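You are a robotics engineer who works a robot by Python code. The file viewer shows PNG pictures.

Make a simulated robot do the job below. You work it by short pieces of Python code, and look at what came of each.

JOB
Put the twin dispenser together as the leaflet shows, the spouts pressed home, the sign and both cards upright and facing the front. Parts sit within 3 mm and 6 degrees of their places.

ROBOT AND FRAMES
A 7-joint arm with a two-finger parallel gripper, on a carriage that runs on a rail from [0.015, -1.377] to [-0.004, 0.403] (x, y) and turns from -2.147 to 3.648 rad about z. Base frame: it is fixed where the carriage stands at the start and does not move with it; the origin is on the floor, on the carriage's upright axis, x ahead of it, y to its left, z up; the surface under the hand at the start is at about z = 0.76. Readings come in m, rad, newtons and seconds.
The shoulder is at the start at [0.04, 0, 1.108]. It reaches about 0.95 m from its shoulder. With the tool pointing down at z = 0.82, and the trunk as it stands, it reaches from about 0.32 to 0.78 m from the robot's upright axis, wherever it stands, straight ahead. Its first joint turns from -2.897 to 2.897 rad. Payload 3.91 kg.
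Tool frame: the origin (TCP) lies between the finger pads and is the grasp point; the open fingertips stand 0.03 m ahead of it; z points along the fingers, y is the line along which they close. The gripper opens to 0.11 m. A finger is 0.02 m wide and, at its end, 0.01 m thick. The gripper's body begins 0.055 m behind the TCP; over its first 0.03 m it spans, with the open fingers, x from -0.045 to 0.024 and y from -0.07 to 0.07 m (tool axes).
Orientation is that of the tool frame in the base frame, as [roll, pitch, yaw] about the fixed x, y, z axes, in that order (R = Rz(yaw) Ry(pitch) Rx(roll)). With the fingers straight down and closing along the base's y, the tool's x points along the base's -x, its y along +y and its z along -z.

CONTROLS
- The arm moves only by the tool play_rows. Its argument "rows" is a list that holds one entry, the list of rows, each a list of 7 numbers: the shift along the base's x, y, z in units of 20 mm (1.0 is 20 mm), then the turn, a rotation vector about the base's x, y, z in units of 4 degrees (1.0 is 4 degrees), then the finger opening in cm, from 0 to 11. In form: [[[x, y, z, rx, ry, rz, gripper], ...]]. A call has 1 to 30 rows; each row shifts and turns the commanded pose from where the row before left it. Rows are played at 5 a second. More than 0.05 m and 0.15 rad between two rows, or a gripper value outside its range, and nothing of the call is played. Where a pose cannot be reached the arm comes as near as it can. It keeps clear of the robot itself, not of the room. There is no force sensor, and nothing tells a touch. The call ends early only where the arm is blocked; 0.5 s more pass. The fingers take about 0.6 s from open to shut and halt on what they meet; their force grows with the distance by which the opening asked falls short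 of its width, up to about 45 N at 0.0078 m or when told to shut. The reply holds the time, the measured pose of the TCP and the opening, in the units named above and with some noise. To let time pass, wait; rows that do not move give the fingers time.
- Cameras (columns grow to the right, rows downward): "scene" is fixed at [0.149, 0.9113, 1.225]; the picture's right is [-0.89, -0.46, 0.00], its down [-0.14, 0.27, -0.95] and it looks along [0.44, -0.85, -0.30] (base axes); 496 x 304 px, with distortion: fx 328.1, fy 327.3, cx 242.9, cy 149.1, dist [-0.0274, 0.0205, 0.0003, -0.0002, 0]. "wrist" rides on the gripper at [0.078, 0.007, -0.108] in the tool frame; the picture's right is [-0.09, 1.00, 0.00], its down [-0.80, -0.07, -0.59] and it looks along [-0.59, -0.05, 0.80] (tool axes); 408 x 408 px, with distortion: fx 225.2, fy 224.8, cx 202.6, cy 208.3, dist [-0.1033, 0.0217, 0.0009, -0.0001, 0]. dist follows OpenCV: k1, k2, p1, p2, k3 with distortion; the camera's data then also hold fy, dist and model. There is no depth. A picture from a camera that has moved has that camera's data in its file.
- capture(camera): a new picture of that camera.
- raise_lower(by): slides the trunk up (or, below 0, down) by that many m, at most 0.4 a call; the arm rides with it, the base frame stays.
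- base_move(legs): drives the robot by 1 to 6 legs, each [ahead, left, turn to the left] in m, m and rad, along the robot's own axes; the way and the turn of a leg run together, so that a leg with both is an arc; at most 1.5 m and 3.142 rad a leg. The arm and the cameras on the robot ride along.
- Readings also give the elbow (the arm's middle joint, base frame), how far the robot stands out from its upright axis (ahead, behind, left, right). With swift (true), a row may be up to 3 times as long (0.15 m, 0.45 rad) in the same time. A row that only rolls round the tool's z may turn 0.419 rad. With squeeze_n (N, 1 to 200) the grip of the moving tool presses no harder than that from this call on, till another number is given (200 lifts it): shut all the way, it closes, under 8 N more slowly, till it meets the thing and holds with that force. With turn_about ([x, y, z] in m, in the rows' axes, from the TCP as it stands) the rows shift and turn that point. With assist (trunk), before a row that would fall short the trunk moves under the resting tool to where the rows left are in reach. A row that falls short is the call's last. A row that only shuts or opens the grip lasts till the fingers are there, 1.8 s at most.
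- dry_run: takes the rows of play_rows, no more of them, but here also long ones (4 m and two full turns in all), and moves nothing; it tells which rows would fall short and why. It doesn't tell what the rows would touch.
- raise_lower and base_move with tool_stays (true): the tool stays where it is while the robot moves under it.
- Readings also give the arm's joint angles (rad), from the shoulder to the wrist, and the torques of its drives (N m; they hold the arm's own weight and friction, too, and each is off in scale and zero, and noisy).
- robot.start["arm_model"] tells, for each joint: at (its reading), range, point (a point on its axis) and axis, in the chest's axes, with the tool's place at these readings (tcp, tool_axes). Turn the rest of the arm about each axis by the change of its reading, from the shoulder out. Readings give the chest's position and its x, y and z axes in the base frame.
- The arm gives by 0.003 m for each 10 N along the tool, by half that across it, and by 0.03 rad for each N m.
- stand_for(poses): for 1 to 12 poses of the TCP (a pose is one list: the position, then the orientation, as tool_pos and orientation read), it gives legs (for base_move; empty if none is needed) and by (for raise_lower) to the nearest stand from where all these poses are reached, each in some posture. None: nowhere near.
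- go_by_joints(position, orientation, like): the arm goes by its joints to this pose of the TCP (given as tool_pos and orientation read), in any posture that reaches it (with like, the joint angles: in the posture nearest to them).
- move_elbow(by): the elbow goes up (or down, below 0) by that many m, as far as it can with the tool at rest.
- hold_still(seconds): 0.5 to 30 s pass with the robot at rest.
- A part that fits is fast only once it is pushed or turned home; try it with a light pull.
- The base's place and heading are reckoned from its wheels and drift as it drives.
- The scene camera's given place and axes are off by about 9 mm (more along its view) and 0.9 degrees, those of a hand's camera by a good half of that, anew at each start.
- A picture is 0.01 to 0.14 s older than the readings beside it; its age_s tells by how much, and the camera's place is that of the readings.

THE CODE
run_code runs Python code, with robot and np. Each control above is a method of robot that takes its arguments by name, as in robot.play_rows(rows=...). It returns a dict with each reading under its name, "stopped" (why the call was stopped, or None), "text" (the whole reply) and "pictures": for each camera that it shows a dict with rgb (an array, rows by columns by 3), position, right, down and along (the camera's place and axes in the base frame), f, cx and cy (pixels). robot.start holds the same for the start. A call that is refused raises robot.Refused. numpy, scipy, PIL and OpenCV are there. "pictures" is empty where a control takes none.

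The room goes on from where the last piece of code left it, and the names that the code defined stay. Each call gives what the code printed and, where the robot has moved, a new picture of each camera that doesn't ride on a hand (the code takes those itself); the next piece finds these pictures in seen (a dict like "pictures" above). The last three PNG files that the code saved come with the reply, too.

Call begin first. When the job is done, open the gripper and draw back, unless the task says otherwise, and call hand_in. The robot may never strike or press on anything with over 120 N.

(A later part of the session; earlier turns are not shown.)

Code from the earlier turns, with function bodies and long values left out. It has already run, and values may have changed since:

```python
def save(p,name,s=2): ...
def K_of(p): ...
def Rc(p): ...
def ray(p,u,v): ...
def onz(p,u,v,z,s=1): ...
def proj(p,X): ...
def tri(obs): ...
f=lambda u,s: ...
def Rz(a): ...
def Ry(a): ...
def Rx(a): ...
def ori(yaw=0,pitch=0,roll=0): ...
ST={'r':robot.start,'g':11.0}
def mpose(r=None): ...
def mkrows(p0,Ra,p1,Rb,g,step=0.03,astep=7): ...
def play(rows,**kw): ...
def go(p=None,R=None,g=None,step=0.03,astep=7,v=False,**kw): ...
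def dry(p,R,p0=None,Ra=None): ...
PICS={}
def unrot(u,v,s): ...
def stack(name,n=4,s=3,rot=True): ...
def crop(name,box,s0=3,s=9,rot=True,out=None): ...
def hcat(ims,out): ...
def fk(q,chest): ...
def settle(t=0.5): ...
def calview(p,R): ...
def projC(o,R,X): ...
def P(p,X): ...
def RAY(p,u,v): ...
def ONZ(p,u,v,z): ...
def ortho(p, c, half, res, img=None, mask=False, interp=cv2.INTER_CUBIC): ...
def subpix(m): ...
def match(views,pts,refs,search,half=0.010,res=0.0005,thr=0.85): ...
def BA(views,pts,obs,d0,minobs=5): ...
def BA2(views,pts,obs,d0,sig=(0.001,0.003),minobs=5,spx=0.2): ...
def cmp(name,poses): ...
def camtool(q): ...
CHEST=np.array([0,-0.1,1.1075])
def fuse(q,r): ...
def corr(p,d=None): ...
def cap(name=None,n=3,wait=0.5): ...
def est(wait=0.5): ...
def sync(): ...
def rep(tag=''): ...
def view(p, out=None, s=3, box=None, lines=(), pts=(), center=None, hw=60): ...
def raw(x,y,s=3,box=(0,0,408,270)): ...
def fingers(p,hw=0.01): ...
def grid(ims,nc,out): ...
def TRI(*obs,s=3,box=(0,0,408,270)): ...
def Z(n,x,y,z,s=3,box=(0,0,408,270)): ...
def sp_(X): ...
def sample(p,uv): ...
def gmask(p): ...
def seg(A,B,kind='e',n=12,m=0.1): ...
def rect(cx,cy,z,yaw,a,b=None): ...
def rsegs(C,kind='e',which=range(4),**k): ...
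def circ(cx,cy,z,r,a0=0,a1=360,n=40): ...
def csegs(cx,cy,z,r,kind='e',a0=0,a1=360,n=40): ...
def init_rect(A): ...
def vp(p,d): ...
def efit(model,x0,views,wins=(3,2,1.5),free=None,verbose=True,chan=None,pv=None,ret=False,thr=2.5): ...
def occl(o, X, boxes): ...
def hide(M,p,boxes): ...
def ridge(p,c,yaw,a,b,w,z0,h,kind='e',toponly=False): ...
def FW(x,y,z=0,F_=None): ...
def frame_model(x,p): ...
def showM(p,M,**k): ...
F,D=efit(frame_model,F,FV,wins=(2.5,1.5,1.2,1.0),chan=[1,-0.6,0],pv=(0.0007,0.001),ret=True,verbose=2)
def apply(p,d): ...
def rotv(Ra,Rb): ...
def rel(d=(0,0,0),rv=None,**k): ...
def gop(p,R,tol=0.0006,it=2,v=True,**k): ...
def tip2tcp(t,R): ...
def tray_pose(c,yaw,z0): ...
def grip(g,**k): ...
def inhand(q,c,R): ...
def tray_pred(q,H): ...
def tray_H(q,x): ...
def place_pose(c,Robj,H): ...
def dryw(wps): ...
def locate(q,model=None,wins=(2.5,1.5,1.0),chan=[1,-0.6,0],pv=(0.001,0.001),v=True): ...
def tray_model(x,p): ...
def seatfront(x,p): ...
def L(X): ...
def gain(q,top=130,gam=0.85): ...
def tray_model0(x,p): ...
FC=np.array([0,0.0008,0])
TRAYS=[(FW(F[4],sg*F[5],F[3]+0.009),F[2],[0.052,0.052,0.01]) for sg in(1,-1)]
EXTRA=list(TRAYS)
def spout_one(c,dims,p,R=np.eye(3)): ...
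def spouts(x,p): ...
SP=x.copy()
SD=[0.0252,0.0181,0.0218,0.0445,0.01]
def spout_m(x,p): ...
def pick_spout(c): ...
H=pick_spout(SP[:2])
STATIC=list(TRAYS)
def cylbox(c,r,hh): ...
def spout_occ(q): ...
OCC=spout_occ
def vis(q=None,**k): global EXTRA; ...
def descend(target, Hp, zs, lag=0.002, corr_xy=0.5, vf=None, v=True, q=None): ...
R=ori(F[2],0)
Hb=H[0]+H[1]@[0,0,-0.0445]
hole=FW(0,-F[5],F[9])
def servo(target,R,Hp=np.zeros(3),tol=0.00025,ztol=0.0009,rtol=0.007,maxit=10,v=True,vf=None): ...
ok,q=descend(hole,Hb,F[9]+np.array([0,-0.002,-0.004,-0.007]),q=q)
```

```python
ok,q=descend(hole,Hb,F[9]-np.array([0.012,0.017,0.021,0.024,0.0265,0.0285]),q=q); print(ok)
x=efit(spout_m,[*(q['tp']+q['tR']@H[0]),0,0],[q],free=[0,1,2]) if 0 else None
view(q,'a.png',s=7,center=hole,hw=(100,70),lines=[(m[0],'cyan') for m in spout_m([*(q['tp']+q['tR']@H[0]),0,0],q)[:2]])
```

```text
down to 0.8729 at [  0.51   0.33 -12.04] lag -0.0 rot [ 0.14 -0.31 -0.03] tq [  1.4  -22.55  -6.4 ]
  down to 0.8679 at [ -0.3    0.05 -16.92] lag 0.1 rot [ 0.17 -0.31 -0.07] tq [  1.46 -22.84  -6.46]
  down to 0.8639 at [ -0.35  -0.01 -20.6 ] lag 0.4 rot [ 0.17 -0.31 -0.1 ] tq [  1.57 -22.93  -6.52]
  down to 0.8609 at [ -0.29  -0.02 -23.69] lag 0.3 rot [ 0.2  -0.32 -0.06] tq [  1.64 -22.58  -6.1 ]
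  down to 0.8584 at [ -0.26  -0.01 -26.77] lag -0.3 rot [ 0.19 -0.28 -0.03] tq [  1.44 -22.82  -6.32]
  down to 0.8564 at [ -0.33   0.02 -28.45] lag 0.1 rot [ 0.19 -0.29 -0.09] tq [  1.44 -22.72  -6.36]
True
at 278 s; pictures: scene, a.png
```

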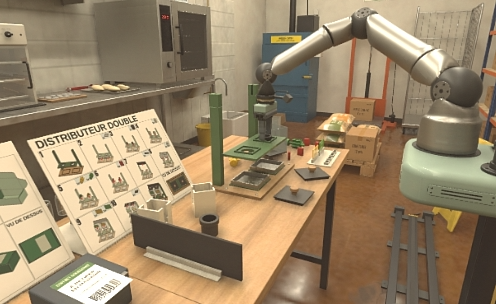

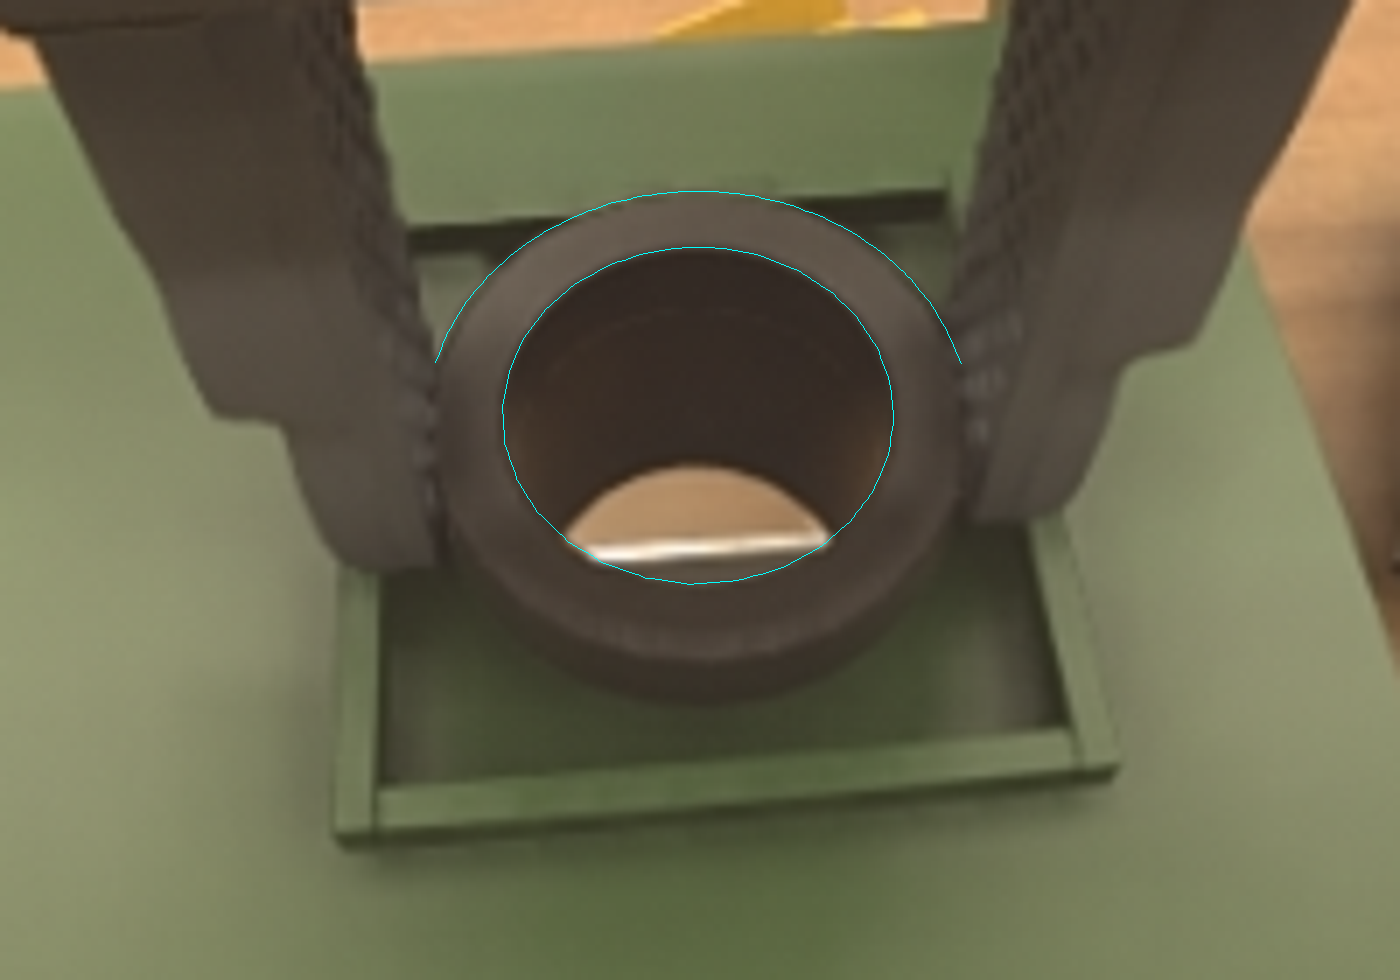

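```python
grip(6.2); rel([0,0,0.02],step=0.01)
OCC=None; STATIC=TRAYS+cylbox(hole+[0,0,0.008],0.0265,0.009)
def spout_top(x,p): return spout_one(x[:3],SD,p,Ry(x[3])@Rx(x[4]))[:2]
def meas_spout(q,hole,z0=0.013):
    best=None
    for dz in (0.010,0.013,0.016):
        x=efit(spout_top,[*(hole+[0,0,dz]),0,0],[q],free=[2],verbose=False,wins=(2,1.5))
        x=efit(spout_top,x,[q],free=[0,1,2],verbose=False,wins=(1.5,1)); print('spout rel. hole mm',np.round((x[:3]-hole)*1000,2))
    return x
q=vis(); x=meas_spout(q,hole)
view(q,'a.png',s=7,center=hole,hw=(100,70),lines=[(m[0],'cyan') for m in spout_top(x,q)])
```

```text
spout rel. hole mm [-1.36 -0.44 12.  ]
spout rel. hole mm [-1.41 -0.44 12.08]
spout rel. hole mm [ 0.74  0.32 11.36]
at 281 s; pictures: scene, a.png
```

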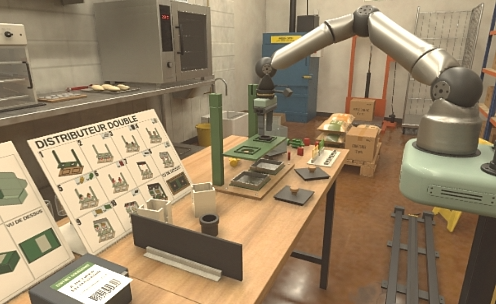

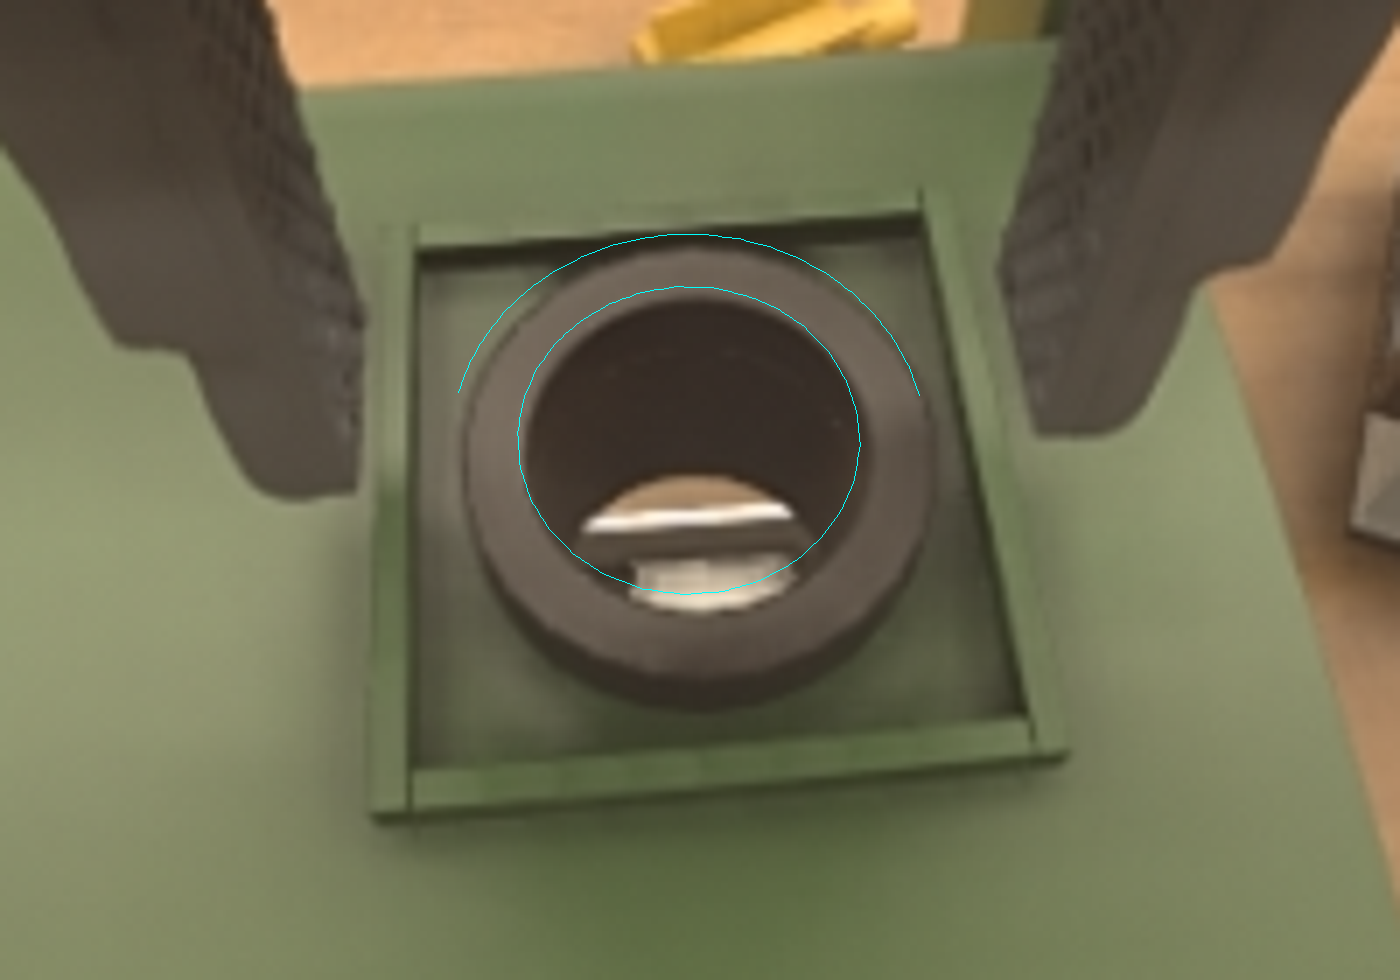

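```python
TIP=np.array([0,0,0.03])+FC
grip(3.4)
q=servo(hole+[-0.0005,0,0.016],R,TIP,tol=0.0008)
ok,q=descend(hole,TIP,F[9]+np.array([0.013,0.011,0.009,0.007,0.005,0.003,0.001]),lag=0.02,corr_xy=0,q=q)
```

```text
servo 0 [  0.99  -0.61 -10.72] [ 0.04 -0.05  0.13]
  servo 1 [-0.26  0.2   0.58] [-0.06 -0.01  0.04]
  down to 0.8979 at [-0.37 -0.26 14.08] lag 1.1 rot [ 0.03  0.03 -0.11] tq [  1.67 -22.35  -5.9 ]
  down to 0.8959 at [ 0.82  0.24 11.85] lag 0.9 rot [ 0.06  0.05 -0.07] tq [  1.51 -22.42  -6.2 ]
  down to 0.8939 at [ 1.33  0.67 11.71] lag 2.7 rot [ 0.09 -0.21 -0.01] tq [  2.15 -20.04  -4.9 ]
  down to 0.8919 at [ 1.37  0.61 11.65] lag 4.6 rot [ 0.13 -0.11 -0.  ] tq [  2.59 -18.37  -4.6 ]
  down to 0.8899 at [ 1.3   0.62 11.68] lag 6.7 rot [ 0.09 -0.19  0.01] tq [  1.96 -16.91  -3.5 ]
  down to 0.8879 at [ 1.35  0.59 11.63] lag 8.6 rot [ 0.14 -0.12 -0.  ] tq [  2.09 -15.28  -3.65]
  down to 0.8859 at [ 1.33  0.64 11.61] lag 10.6 rot [ 0.08 -0.19 -0.  ] tq [  1.28 -11.94  -1.59]
at 290 s; pictures: scene
```

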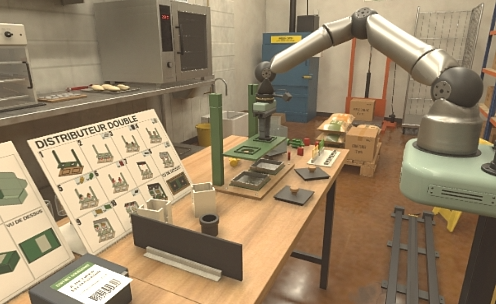

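```python
def jac(qj):
    p0,_=fk(qj,CHEST); J=np.zeros((3,7))
    for i in range(7):
        d=np.array(qj,float); d[i]+=1e-5; J[:,i]=(fk(d,CHEST)[0]-p0)/1e-5
    return J
def force(q,t0): return -np.linalg.lstsq(jac(q['q']).T,q['tq']-t0,rcond=None)[0]
def press(n,dz=0.002,t0=None,stop=None):
    for i in range(n):
        rel([0,0,-dz]); q=vis(); X=q['tp']+q['tR']@TIP; print(np.round((X-hole)*1000,2),'lag %.1f'%((q['tp'][2]-ST['p'][2])*1000),'F',np.round(force(q,t0),0))
        if stop is not None and (X-hole)[2]<stop: break
    return q
t0=q['tq'].copy(); t0[[0,1,3]]=[1.5,-22.4,-6.2]
print(q['tq'],PICS['s3']['tq']); t0=PICS['s3']['tq'].copy(); print(force(q,t0))
q=press(4,t0=t0,stop=0.0105)
view(q,'a.png',s=7,center=hole,hw=(100,70))
```

```text
[  1.28 -11.94   0.29  -1.59   0.15  -0.07  -0.08] [  1.48 -21.85   4.27  -7.03   0.2    0.05  -0.11]
[ 2.0335 -1.7667 19.0462]
[ 1.37  0.61 11.6 ] lag 12.4 F [ 0. -1. 21.]
[ 1.37  0.6  11.6 ] lag 14.4 F [-0. -1. 28.]
[ 1.42  0.62 11.59] lag 16.4 F [-1. -1. 31.]
[ 1.37  0.65 11.59] lag 18.4 F [-1. -3. 37.]
at 294 s; pictures: scene, a.png
```

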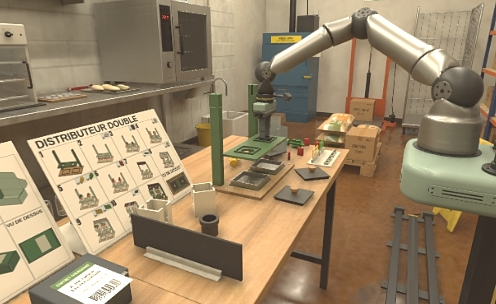

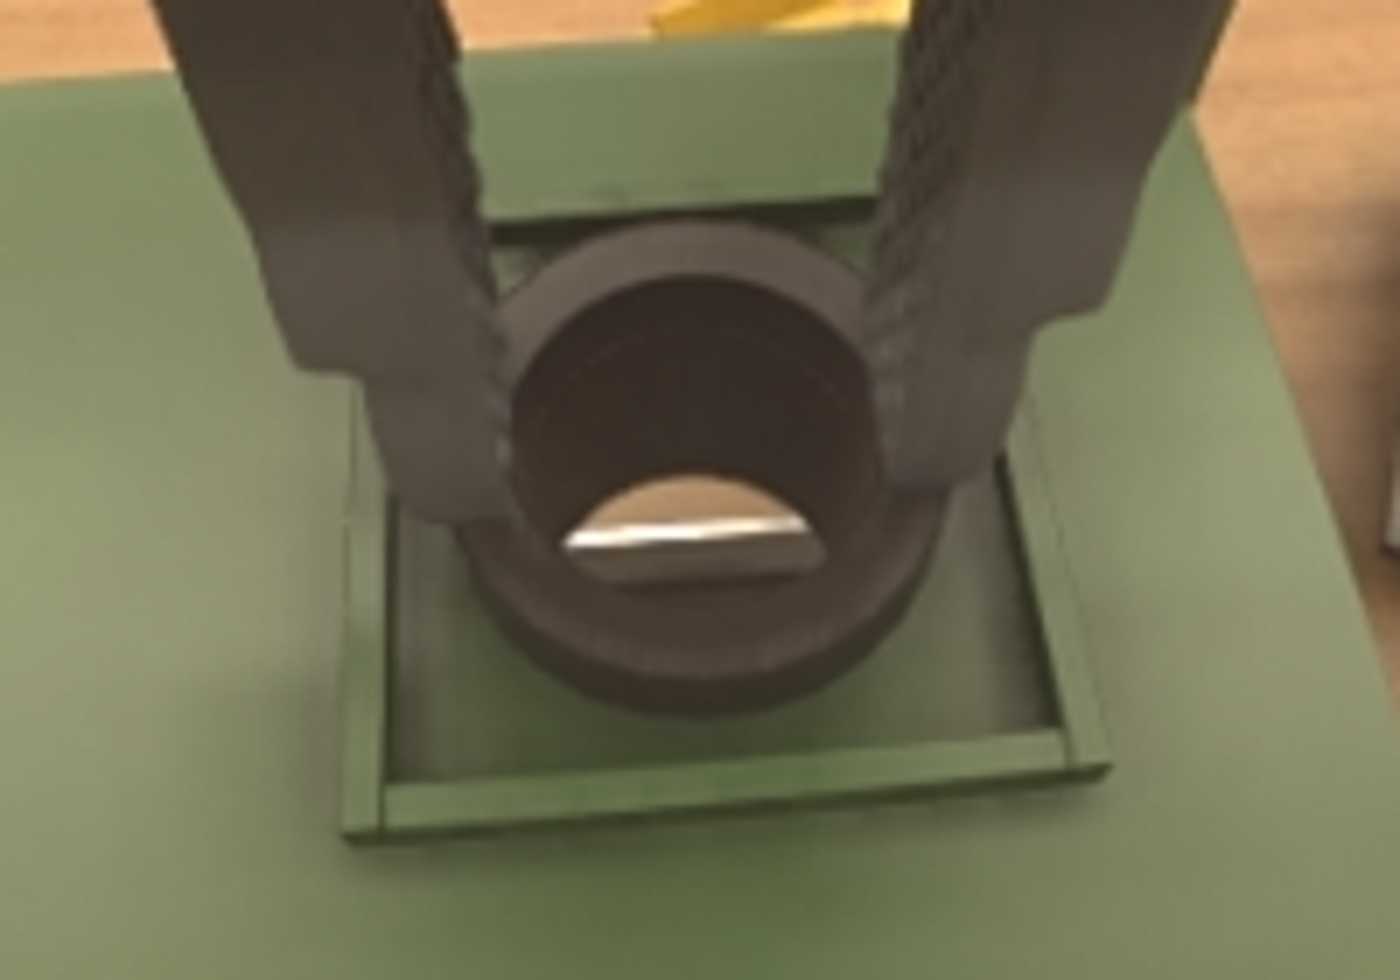

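```python
qp=q
def meas_spout(q,hole):
    out=[]
    for dz in (0.009,0.011,0.013):
        x=efit(spout_top,[*(hole+[0,0,dz]),0,0],[q],free=[0,1,2],verbose=False,wins=(3,2,1.5,1)); out.append(x)
    print('spout rel. hole mm',np.round((np.array(out)[:,:3]-hole)*1000,2).tolist())
    return out[1]
meas_spout(qp,hole)
rel([0,0,0.033],step=0.006); grip(6.2); q=vis(); x=meas_spout(q,hole)
view(q,'a.png',s=7,center=hole,hw=(100,70),lines=[(m[0],'cyan') for m in spout_top(x,q)]+[(circ(x[0],x[1],F[9],0.025,120,240),'magenta')])
```

```text
spout rel. hole mm [[0.93, -0.06, 9.75], [0.96, -0.04, 9.7], [0.94, -0.09, 9.72]]
spout rel. hole mm [[-0.54, 0.0, 12.22], [-0.52, -0.0, 12.2], [-0.62, 0.0, 12.32]]
at 298 s; pictures: scene, a.png
```

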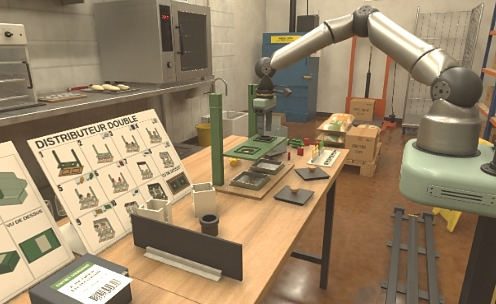

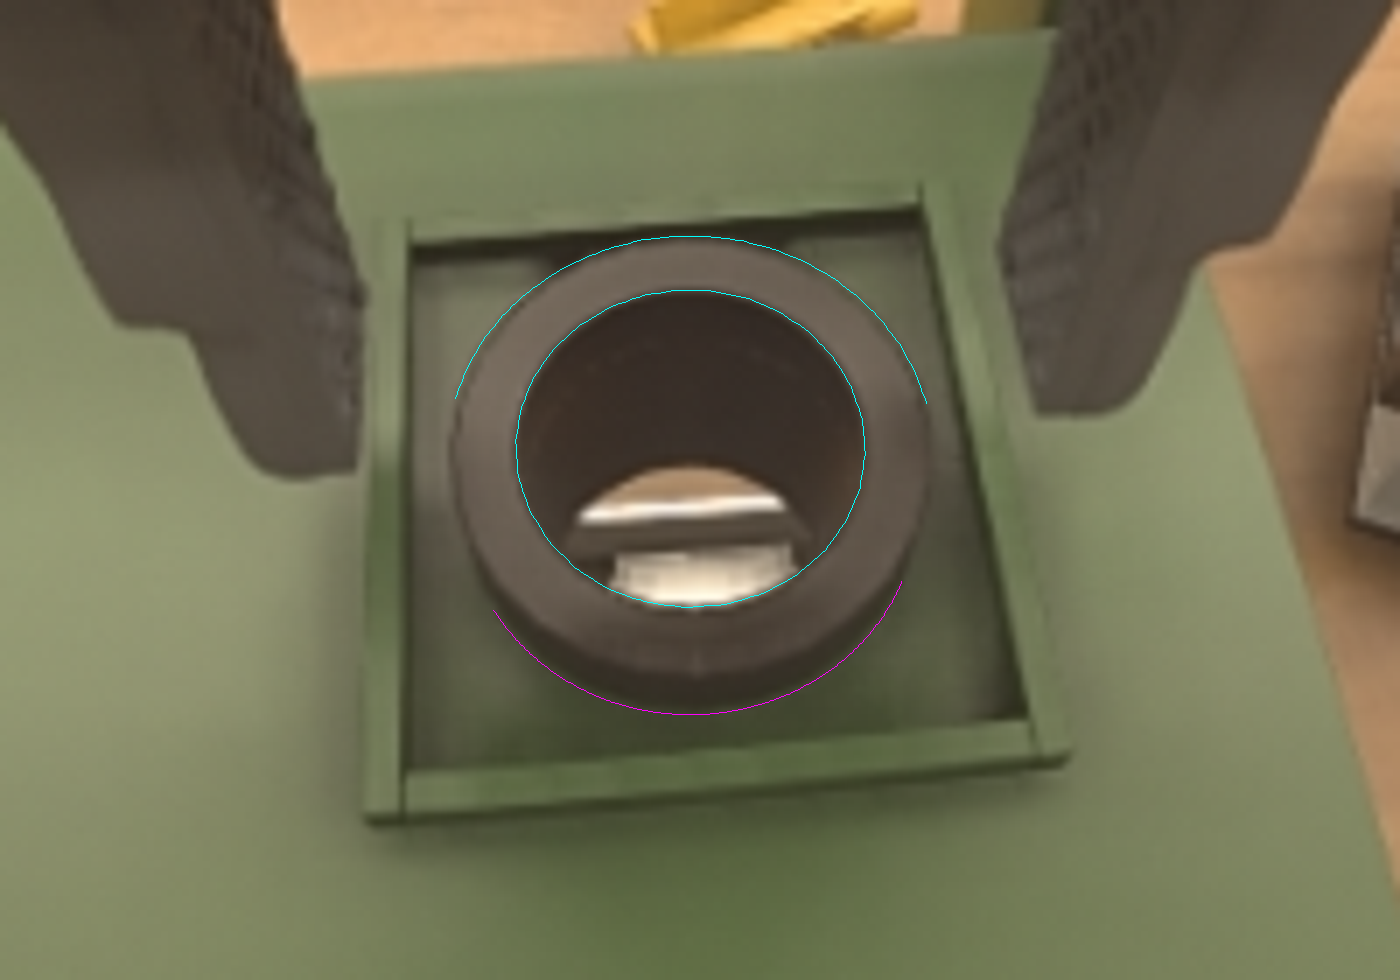

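```python
qtop=q
grip(11); go([0.58,-0.166,0.97],ori(0,20)); go([0.585,-0.166,0.935],ori(0,52)); ql=vis()
def spout_full(x,p):
    c=np.array(x[:3]); ol=p['o']-c; an=np.degrees(np.arctan2(ol[1],ol[0]))
    return csegs(*c,x[3],'e',an+100,an+260,20)+csegs(*c,x[4],'e',0,360,30)+csegs(*c,x[3],'e',an-70,an+70,16)
x=efit(spout_full,[*(hole+[0,0,0.011]),0.025,0.018],[qtop,ql,qp],verbose=2); print((x[:3]-hole)*1000)
showM(ql,frame_model(F,ql)+spout_full(x,ql),out='a.png',s=12,center=hole,hw=(65,40)); view(gain(ql,170),'b.png',s=12,center=hole,hw=(65,40))
```

```text
fit [ 0.6131 -0.1661  0.8956  0.0249  0.0181] n 168 med px 0.21 sd*1e3 [0.06 0.06 0.07 0.05 0.05]
[ 0.3182 -0.04   10.7747]
at 302 s; pictures: scene, a.png, b.png
```

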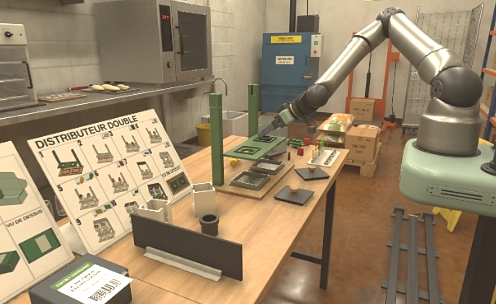

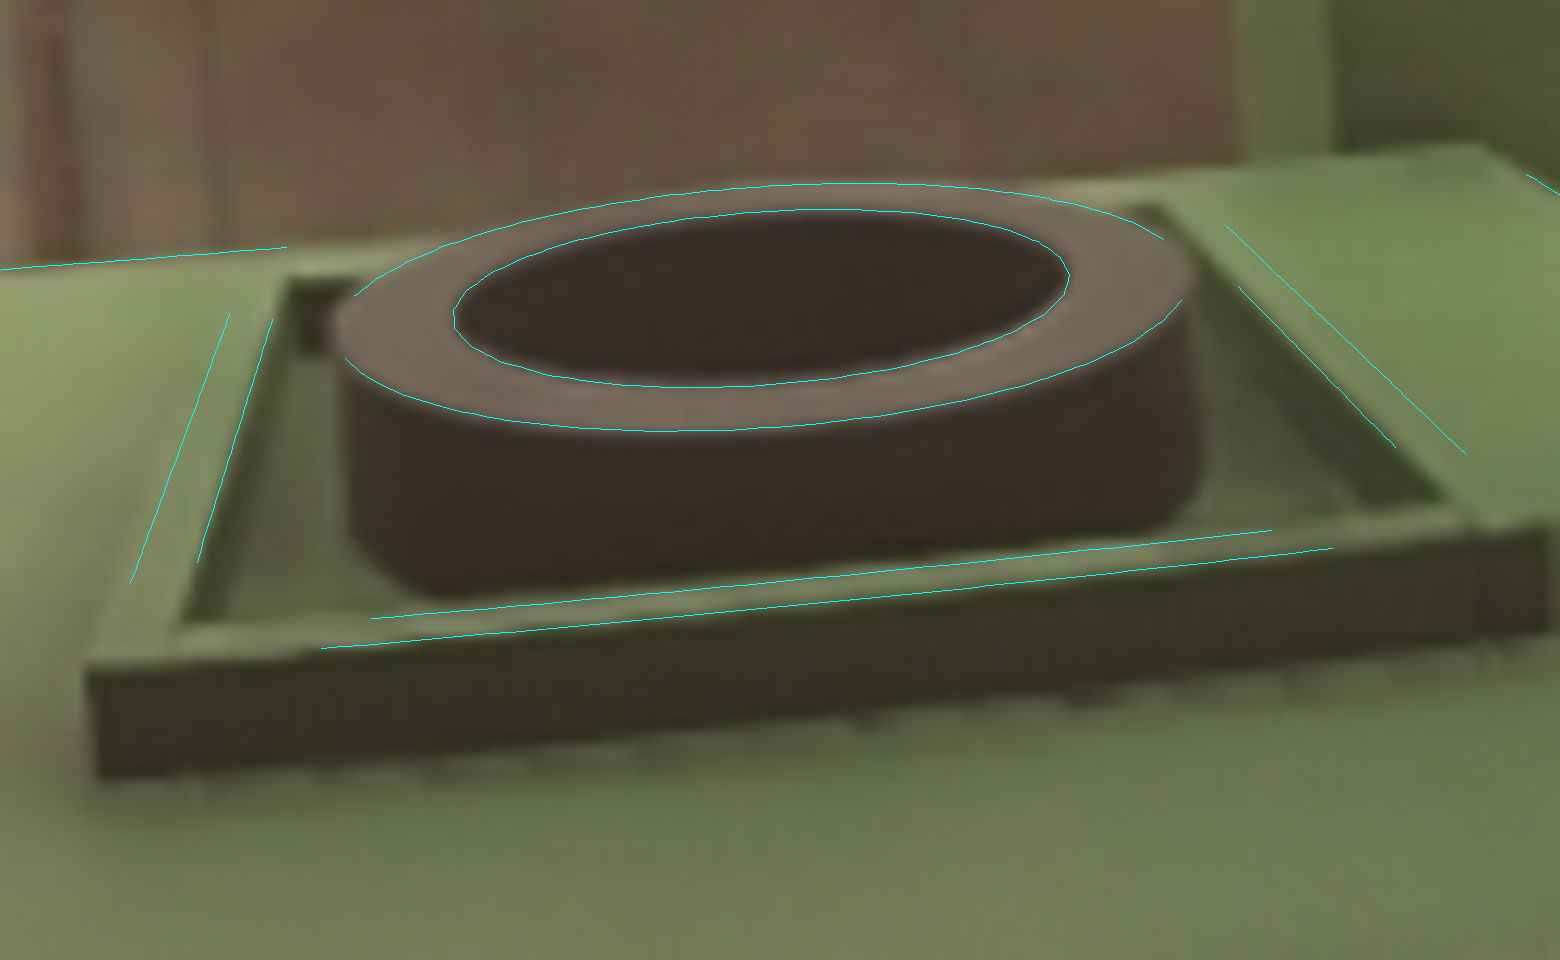

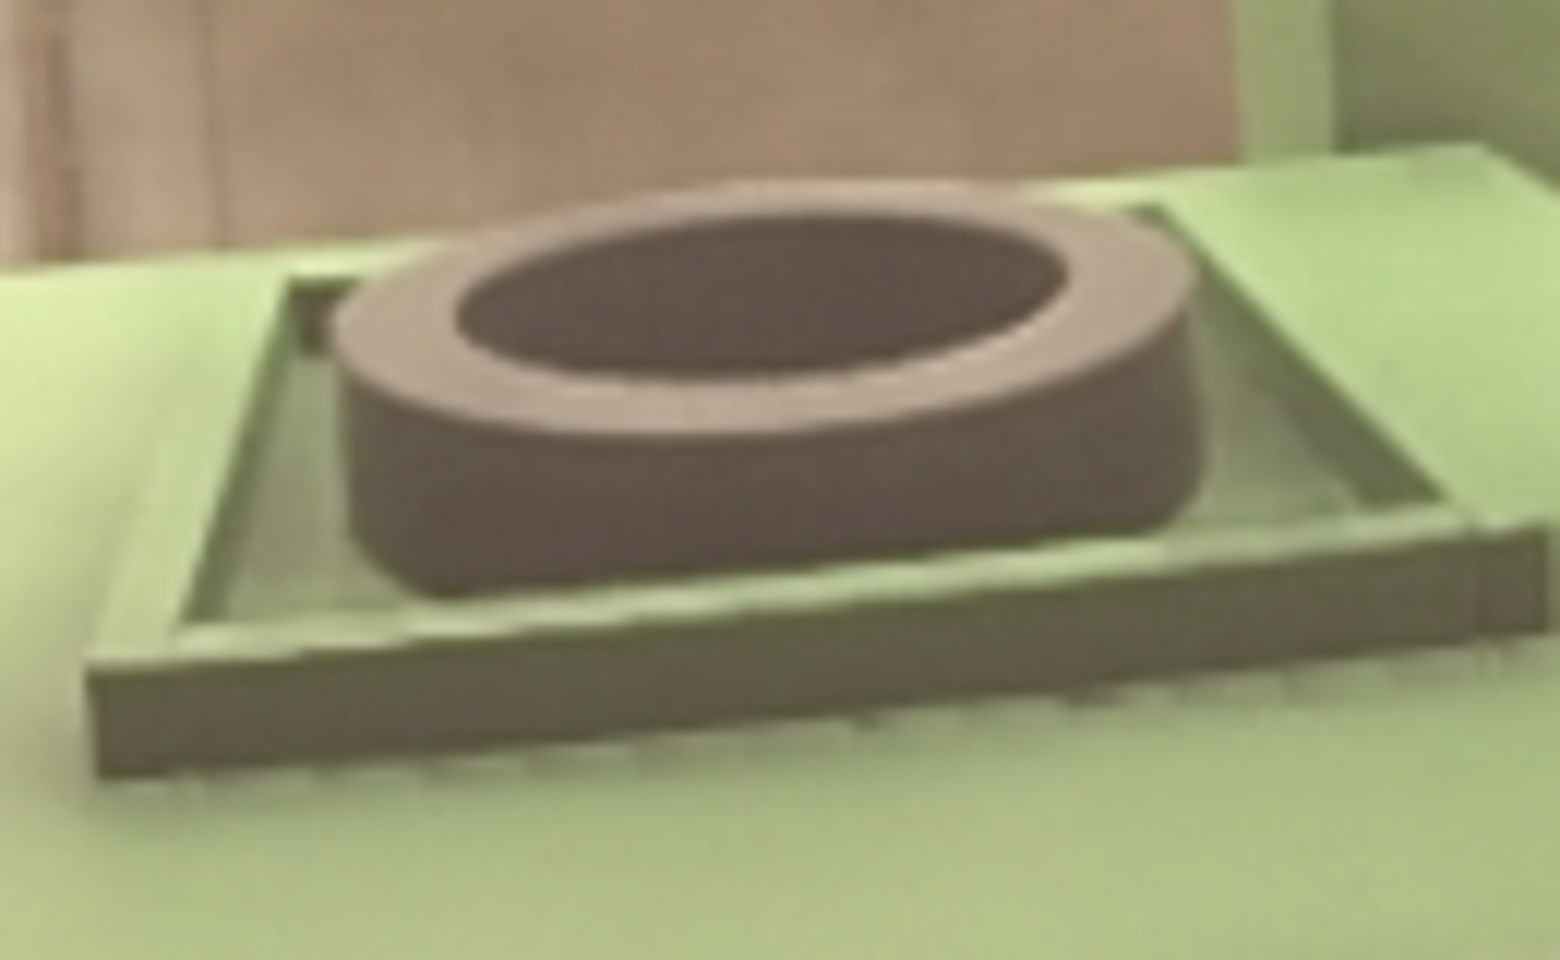

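```python
go([0.58,-0.166,0.97],ori(0,20)); go(hole+[0,0,0.03]-R@TIP,R,g=6.0)
def pulltest(hole):
    q=servo(hole+[0,0,0.0078],R,TIP,tol=0.0006,ztol=0.0006)
    t0=q['tq'].copy(); print('grip',grip(4.0,squeeze_n=4)); settle(1.0); print(ST['r']['grip_width'])
    for i in range(4):
        rel([0,0,0.0015]); q=vis(); print('tip',np.round((q['tp']+q['tR']@TIP-hole)*1000,2),'lag',round((q['tp'][2]-ST['p'][2])*1000,1),'F',np.round(force(q,t0)),'g',q['g']); x=meas_spout(q,hole)
        if x[2]-hole[2]>0.0135 or q['g']<0.047: break
    return q
q=pulltest(hole)
view(q,'a.png',s=7,center=hole,hw=(100,70))
```

```text
servo 0 [  1.82  -0.18 -20.75] [0.14 0.   0.14]
  servo 6 [-0.34  0.44 -0.13] [ 0.19 -0.    0.04]
grip 0.0492
0.0492
tip [ 0.31 -0.43 10.17] lag 0.1 F [ 0.  0. -0.] g 0.0492
spout rel. hole mm [[-0.45, -0.54, 14.42], [-0.45, -0.54, 14.43], [-0.43, -0.54, 14.41]]
at 316 s; pictures: scene, a.png
```

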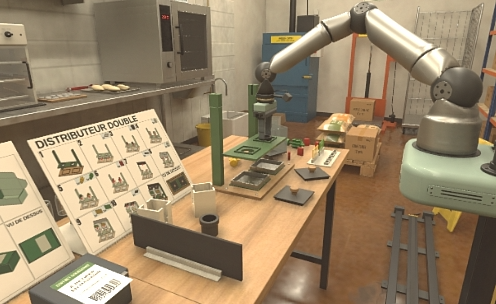

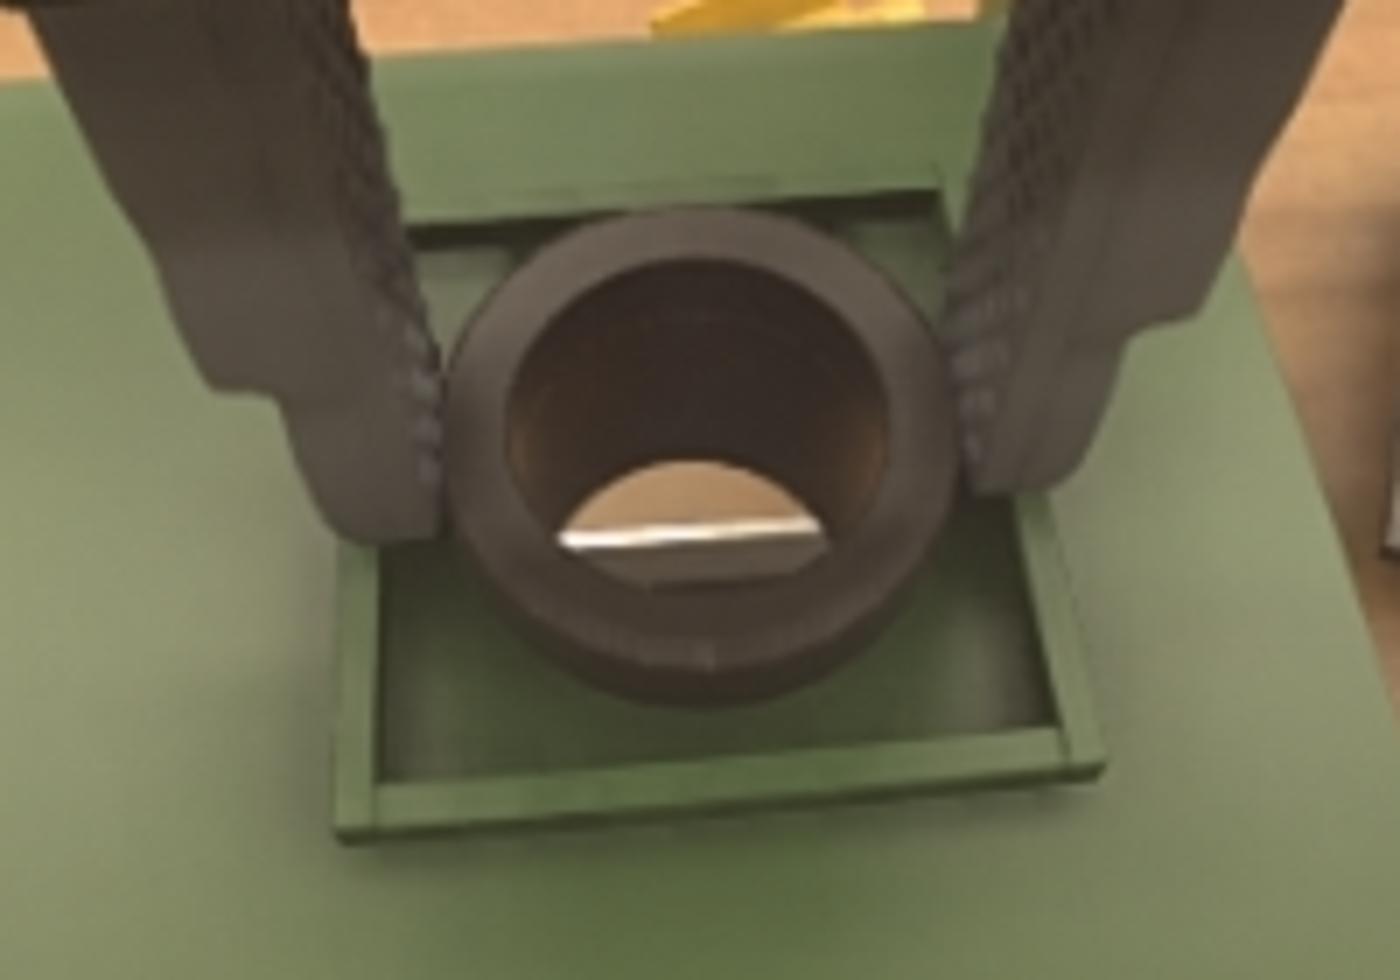

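```python
rel([0,0.0003,-0.002]); grip(6.0,squeeze_n=40); rel([0,0,0.02],step=0.01); grip(3.4)
def touch(pt,z0,z1,dz=0.0015):
    go(np.array([pt[0],pt[1],z0+0.01])-R@TIP,R); q=servo([pt[0],pt[1],z0],R,TIP,tol=0.0006,v=False); t0=q['tq'].copy(); l0=q['tp'][2]-ST['p'][2]
    for z in np.arange(z0-dz,z1,-dz):
        rel([0,0,-dz]); q=vis(); X=q['tp']+q['tR']@TIP; print(np.round((X-[pt[0],pt[1],F[9]])*1000,2),'lag %.1f'%((q['tp'][2]-ST['p'][2]-l0)*1000),'F',np.round(force(q,t0),0))
    rel([0,0,z0-z1+0.012],step=0.01)
go(hole+[0,0,0.03]-R@TIP,R)
go(FW(0,0,F[9]+0.03)-R@TIP,R); touch(FW(0,0),F[9]+0.004,F[9]-0.004)
go(hole+[0,0,0.03]-R@TIP,R); touch(hole,F[9]+0.016,F[9]+0.006)
q=vis(); meas_spout(q,hole)
```

```text
[-0.53  0.24  3.37] lag 1.5 F [-1. -0.  0.]
[-1.39 -0.21  1.32] lag 1.0 F [-0. -0. -0.]
[-1.37 -0.25  0.8 ] lag 2.0 F [-1.  0.  3.]
[-1.34 -0.2   0.79] lag 3.5 F [-1. -1.  5.]
[-1.32 -0.19  0.77] lag 4.9 F [-3.  1. 10.]
[-0.26  0.07 15.04] lag 0.7 F [ 0.  0. -0.]
[-0.21  0.15 13.01] lag 0.2 F [ 0.  1. -1.]
[ 0.08  0.2  11.87] lag 0.5 F [-0.  0. -0.]
[-0.61  0.24 11.88] lag 2.0 F [2. 1. 2.]
[-0.64  0.25 11.85] lag 3.5 F [-0.  1.  5.]
[-0.65  0.28 11.85] lag 5.0 F [-1.  0.  9.]
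spout rel. hole mm [[0.29, -0.09, 10.75], [0.3, -0.09, 10.75], [0.29, -0.09, 10.76]]
at 340 s; pictures: scene
```

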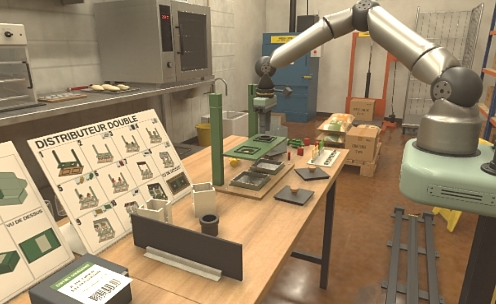

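```python
go([0.55,-0.1,0.98],R,g=11); go([0.50,0.28,0.95],ori(0,20)); go([0.50,0.30,0.87],ori(0,45)); go([0.535,0.303,0.812],ori(0,55),step=0.015); q=cap('sv',n=6)
c=SP[2:5]
x=efit(spout_m,[*c,0,0],[q],free=[0,1,2])
view(gain(q,170),'a.png',s=14,center=c-[0,0,0.022],hw=(55,48))
def side(x,p):
    c=np.array(x[:3]); ro,rb,hf,h=x[3:]; ol=p['o']-c; an=np.degrees(np.arctan2(ol[1],ol[0])); d=np.linalg.norm(ol[:2]); M=[]
    for r,za,zb in((ro,0,-hf),(rb,-hf-0.002,-h)):
        for sg in(1,-1):
            a=np.radians(an)+sg*np.arccos(r/d); e=np.array([r*np.cos(a),r*np.sin(a),0]); M.append(seg(c+e+[0,0,za],c+e+[0,0,zb],m=0.25,n=6))
    return M+csegs(*c,ro,'e',an+120,an+240,10)+csegs(c[0],c[1],c[2]-hf,ro,'e',an+60,an+68,3)+csegs(c[0],c[1],c[2]-hf,ro,'e',an-68,an-60,3)+csegs(c[0],c[1],c[2]-h,rb,'e',an-55,an+55,10)
x=efit(side,[*c,0.025,0.0218,0.010,0.045],[q],free=[0,1,2,4,5,6],verbose=2); showM(gain(q,170),side(x,q),out='b.png',s=14,center=c-[0,0,0.022],hw=(55,48)); print(q['o'])
```

```text
fit [0.5599 0.3055 0.8059 0.     0.    ] n 59 med px 0.4 
fit [0.56   0.3057 0.8064 0.025  0.0219 0.0107 0.0451] n 47 med px 0.12 sd*1e3 [0.59 0.07 0.15 0.13 0.2  0.25]
[0.407  0.3101 0.8128]
at 348 s; pictures: scene, a.png, b.png
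```

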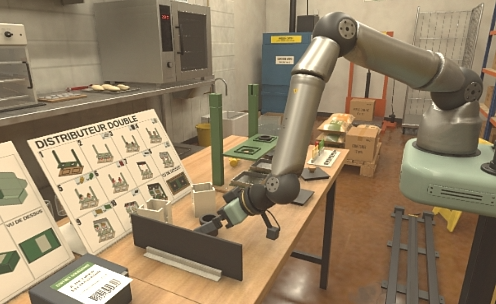

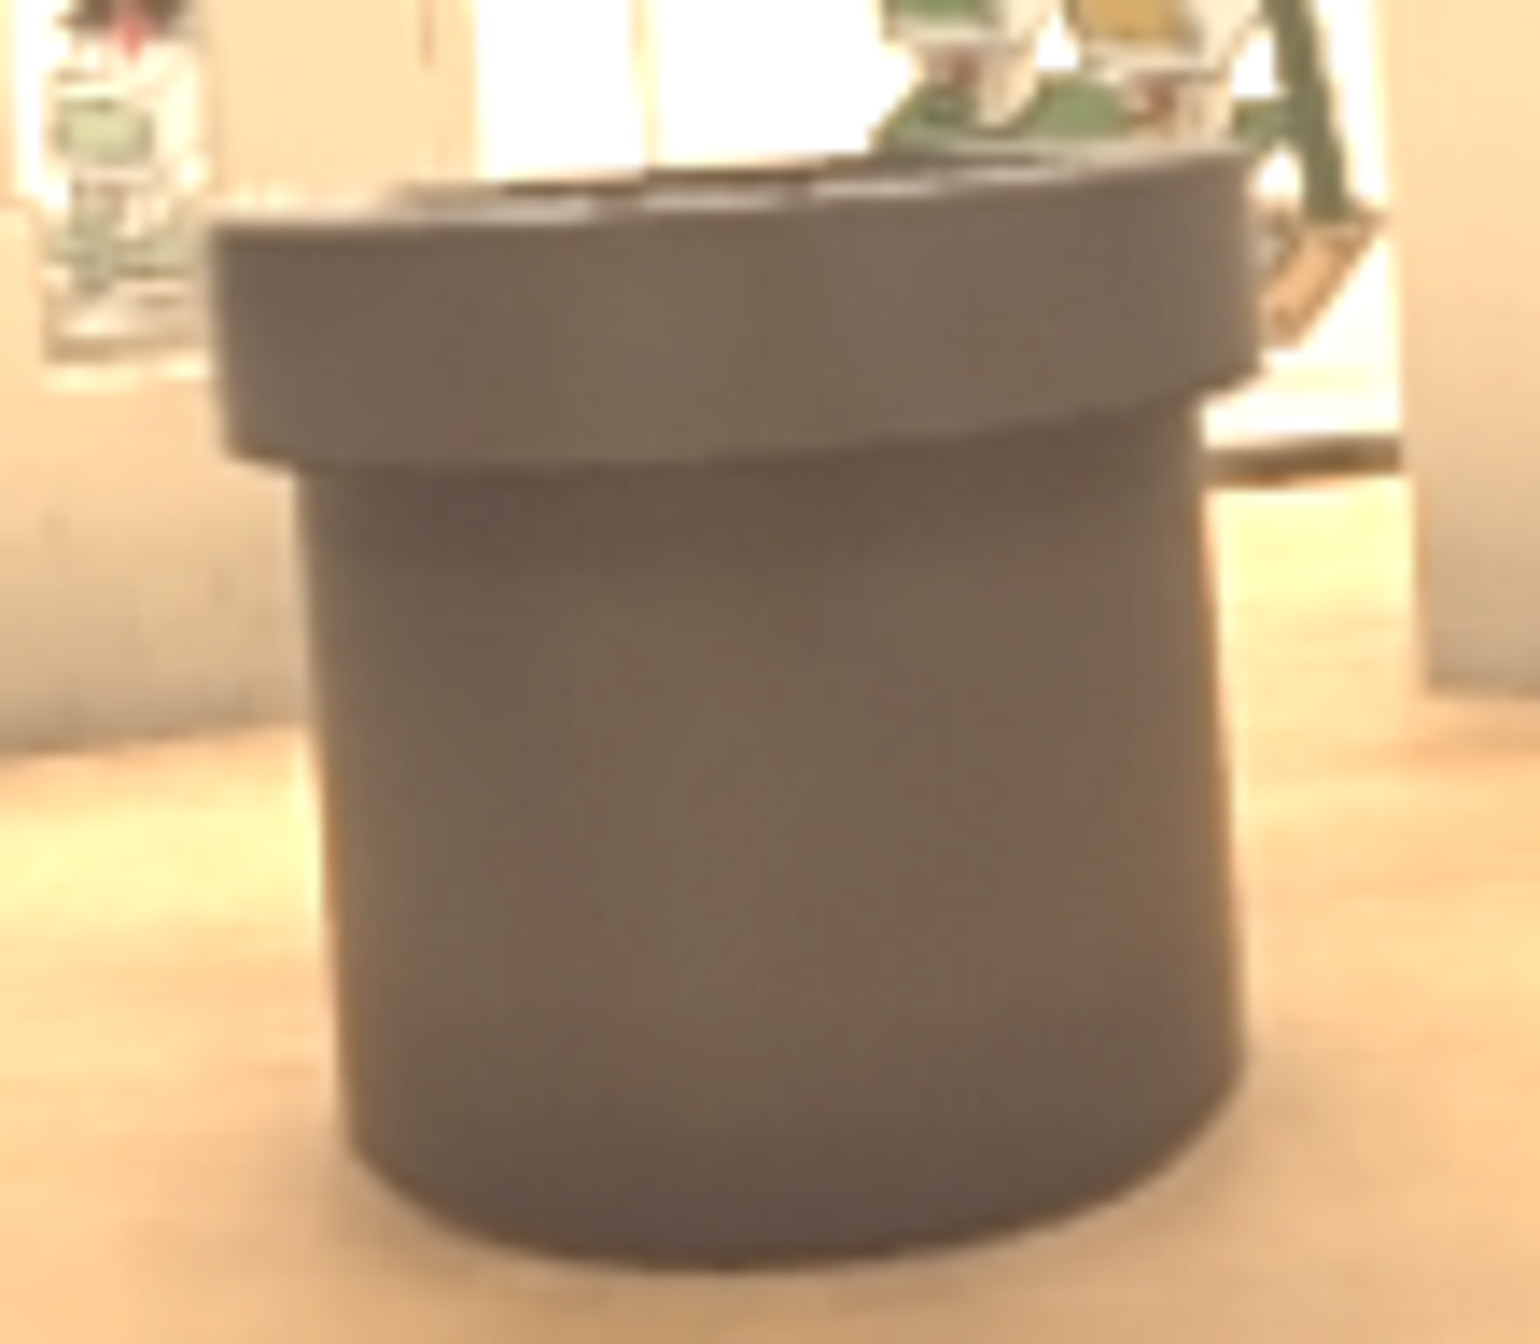

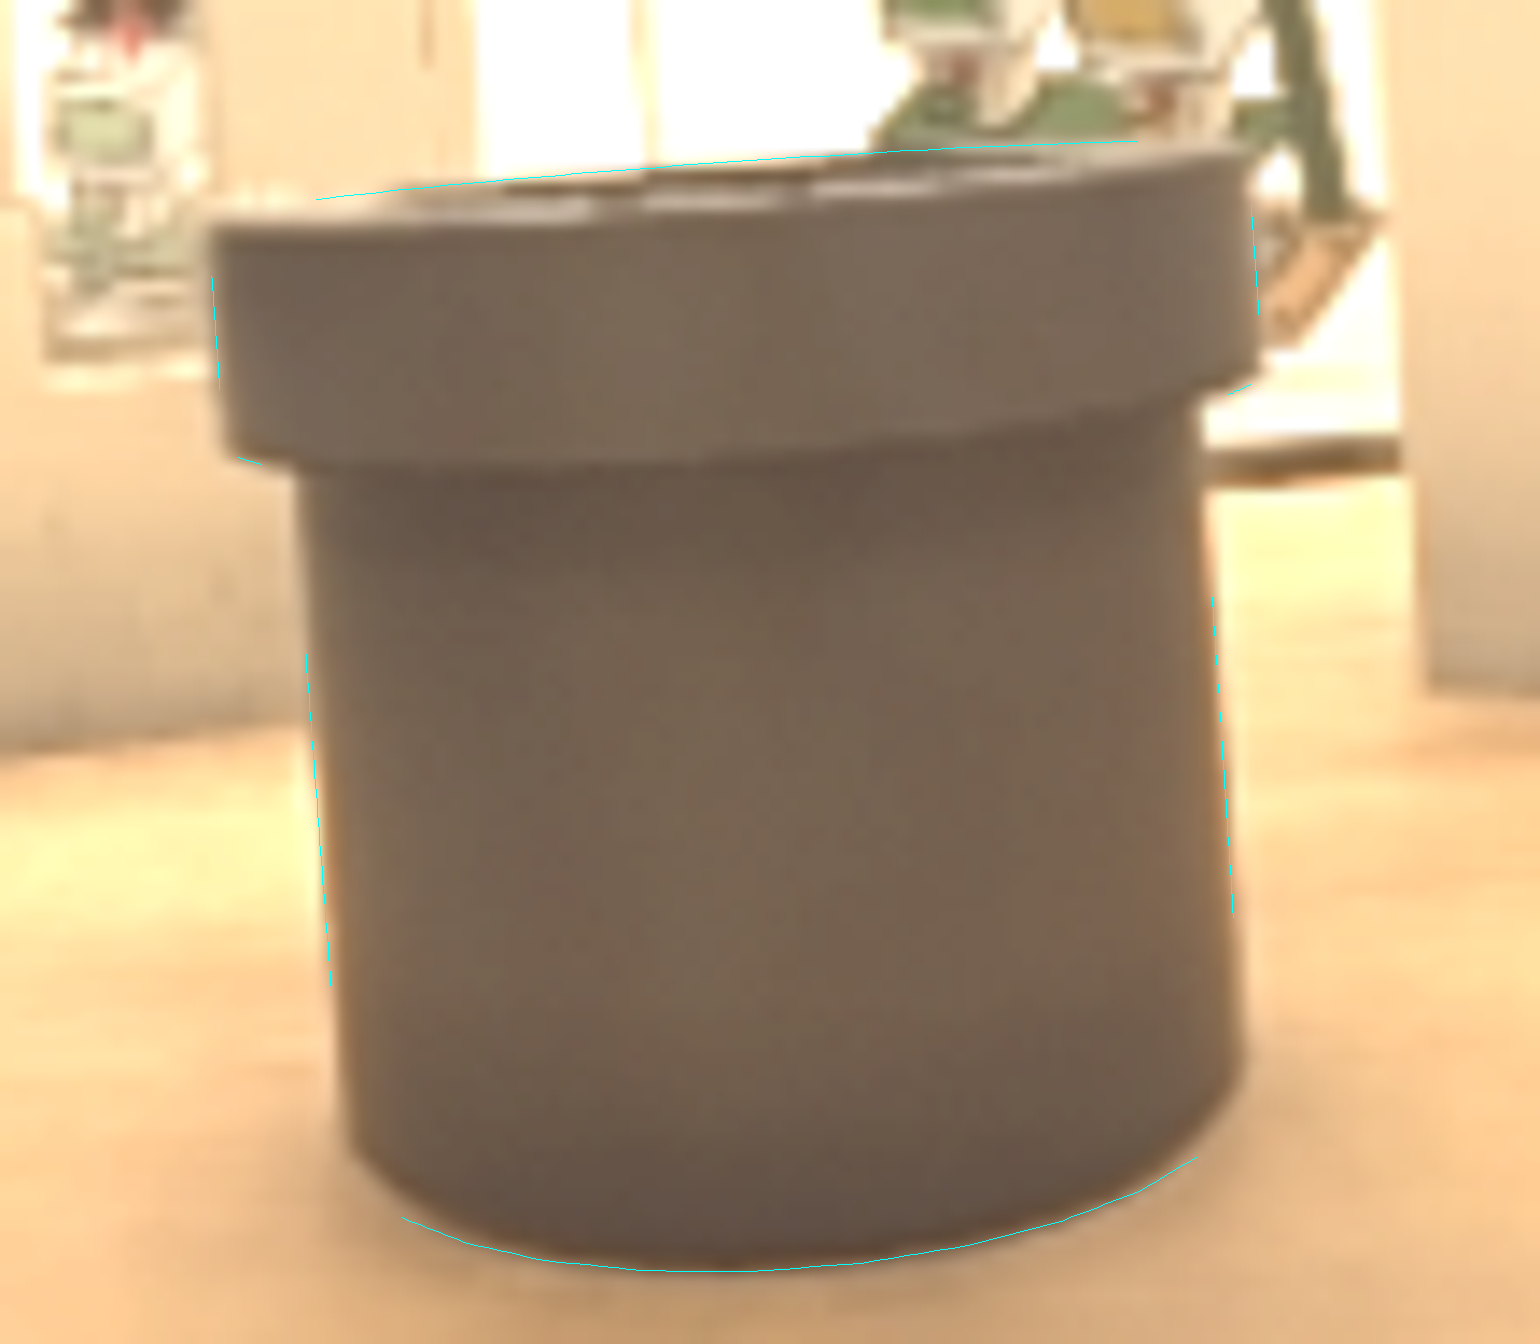

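```python
go([0.50,0.30,0.87],ori(0,45),step=0.015); go([0.50,0.25,0.97],ori(0,15)); go([0.58,-0.12,0.97],R,g=3.4)
go(hole+[0,0,0.025]-R@TIP,R)
q=servo(hole+[0,0,0.0135],R,TIP,tol=0.0004); t0=q['tq'].copy()
q=press(3,0.002,t0); q=press(7,0.0035,t0,stop=0.011)
```

```text
servo 0 [ -1.06  -0.61 -11.14] [0.23 0.25 0.26]
  servo 2 [-0.04 -0.14 -0.23] [-0.28  0.03 -0.2 ]
[ 0.46 -0.21 12.38] lag 0.5 F [0. 0. 0.]
[ 0.67 -0.33 11.76] lag 1.9 F [-0. -0.  3.]
[ 0.64 -0.31 11.7 ] lag 3.8 F [-2.  0.  9.]
[ 0.67 -0.31 11.7 ] lag 7.3 F [-2. -1. 16.]
[ 0.6  -0.25 11.73] lag 10.9 F [-1. -2. 24.]
[ 0.59 -0.27 11.74] lag 14.4 F [-2. -2. 31.]
[ 0.7  -0.26 11.67] lag 17.8 F [-5. -2. 38.]
[ 0.65 -0.25 11.7 ] lag 21.3 F [-6. -2. 47.]
[ 0.75 -0.22 11.64] lag 24.8 F [-7. -3. 56.]
STOPPED stopped in row 1: the arm was blocked; the commanded pose is now the measured one
clock: 367.4
tool_pos: [0.6152, -0.1666, 0.9267]
orientation: [3.14, 0.0, -3.127]
grip_width: 0.034
joint angles: [0.625, 0.939, 0.791, 1.562, -0.766, 0.974, 0.391]
joint torques: [1.04, -20.22, 4.16, -5.67, 0.23, -0.44, -0.03]
elbow: [0.3177, -0.2676, 1.3131]
joints allow a turn about the tool's z of: [3.84, -3.665]
trunk travel left (down, up): [-0.553, 0.037]
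robot x, y, heading: [0.0016, -0.0951, -0.003]
stands out: [0.67, 0.209, 0.713, 1.49]
chest position: [0.0012, -0.0992, 1.1071]
chest axes: [[1.0, -0.0023, 0.0003], [0.0023, 1.0, 0.0], [-0.0003, 0.0, 1.0]]
stopped in row 1: the arm was blocked; the commanded pose is now the measured one
Traceback (most recent call last):
  File "code50", line 10, in press
    rel([0,0,-dz]); q=vis(); X=q['tp']+q['tR']@TIP; print(np.round((X-hole)*1000,2),'lag %.1f'%((q['tp'][2]-ST['p'][2])*1000),'F',np.round(force(q,t0),0))
    ~~~^^^^^^^^^^^
  File "code24", line 7, in rel
    return go(ST['p']+np.array(d),R,**k)
  File "code3", line 26, in go
    r=play(rows,**kw); ST['p']=p.copy(); ST['R']=R.copy()
  File "code3", line 20, in play
    print('STOPPED',r['stopped']); print(r['text']); sync(); raise RuntimeError('stopped')
                                                             ^^^^^^^^^^^^^^^^^^^^^^^^^^^^^
RuntimeError: stopped
at 368 s; pictures: scene
```

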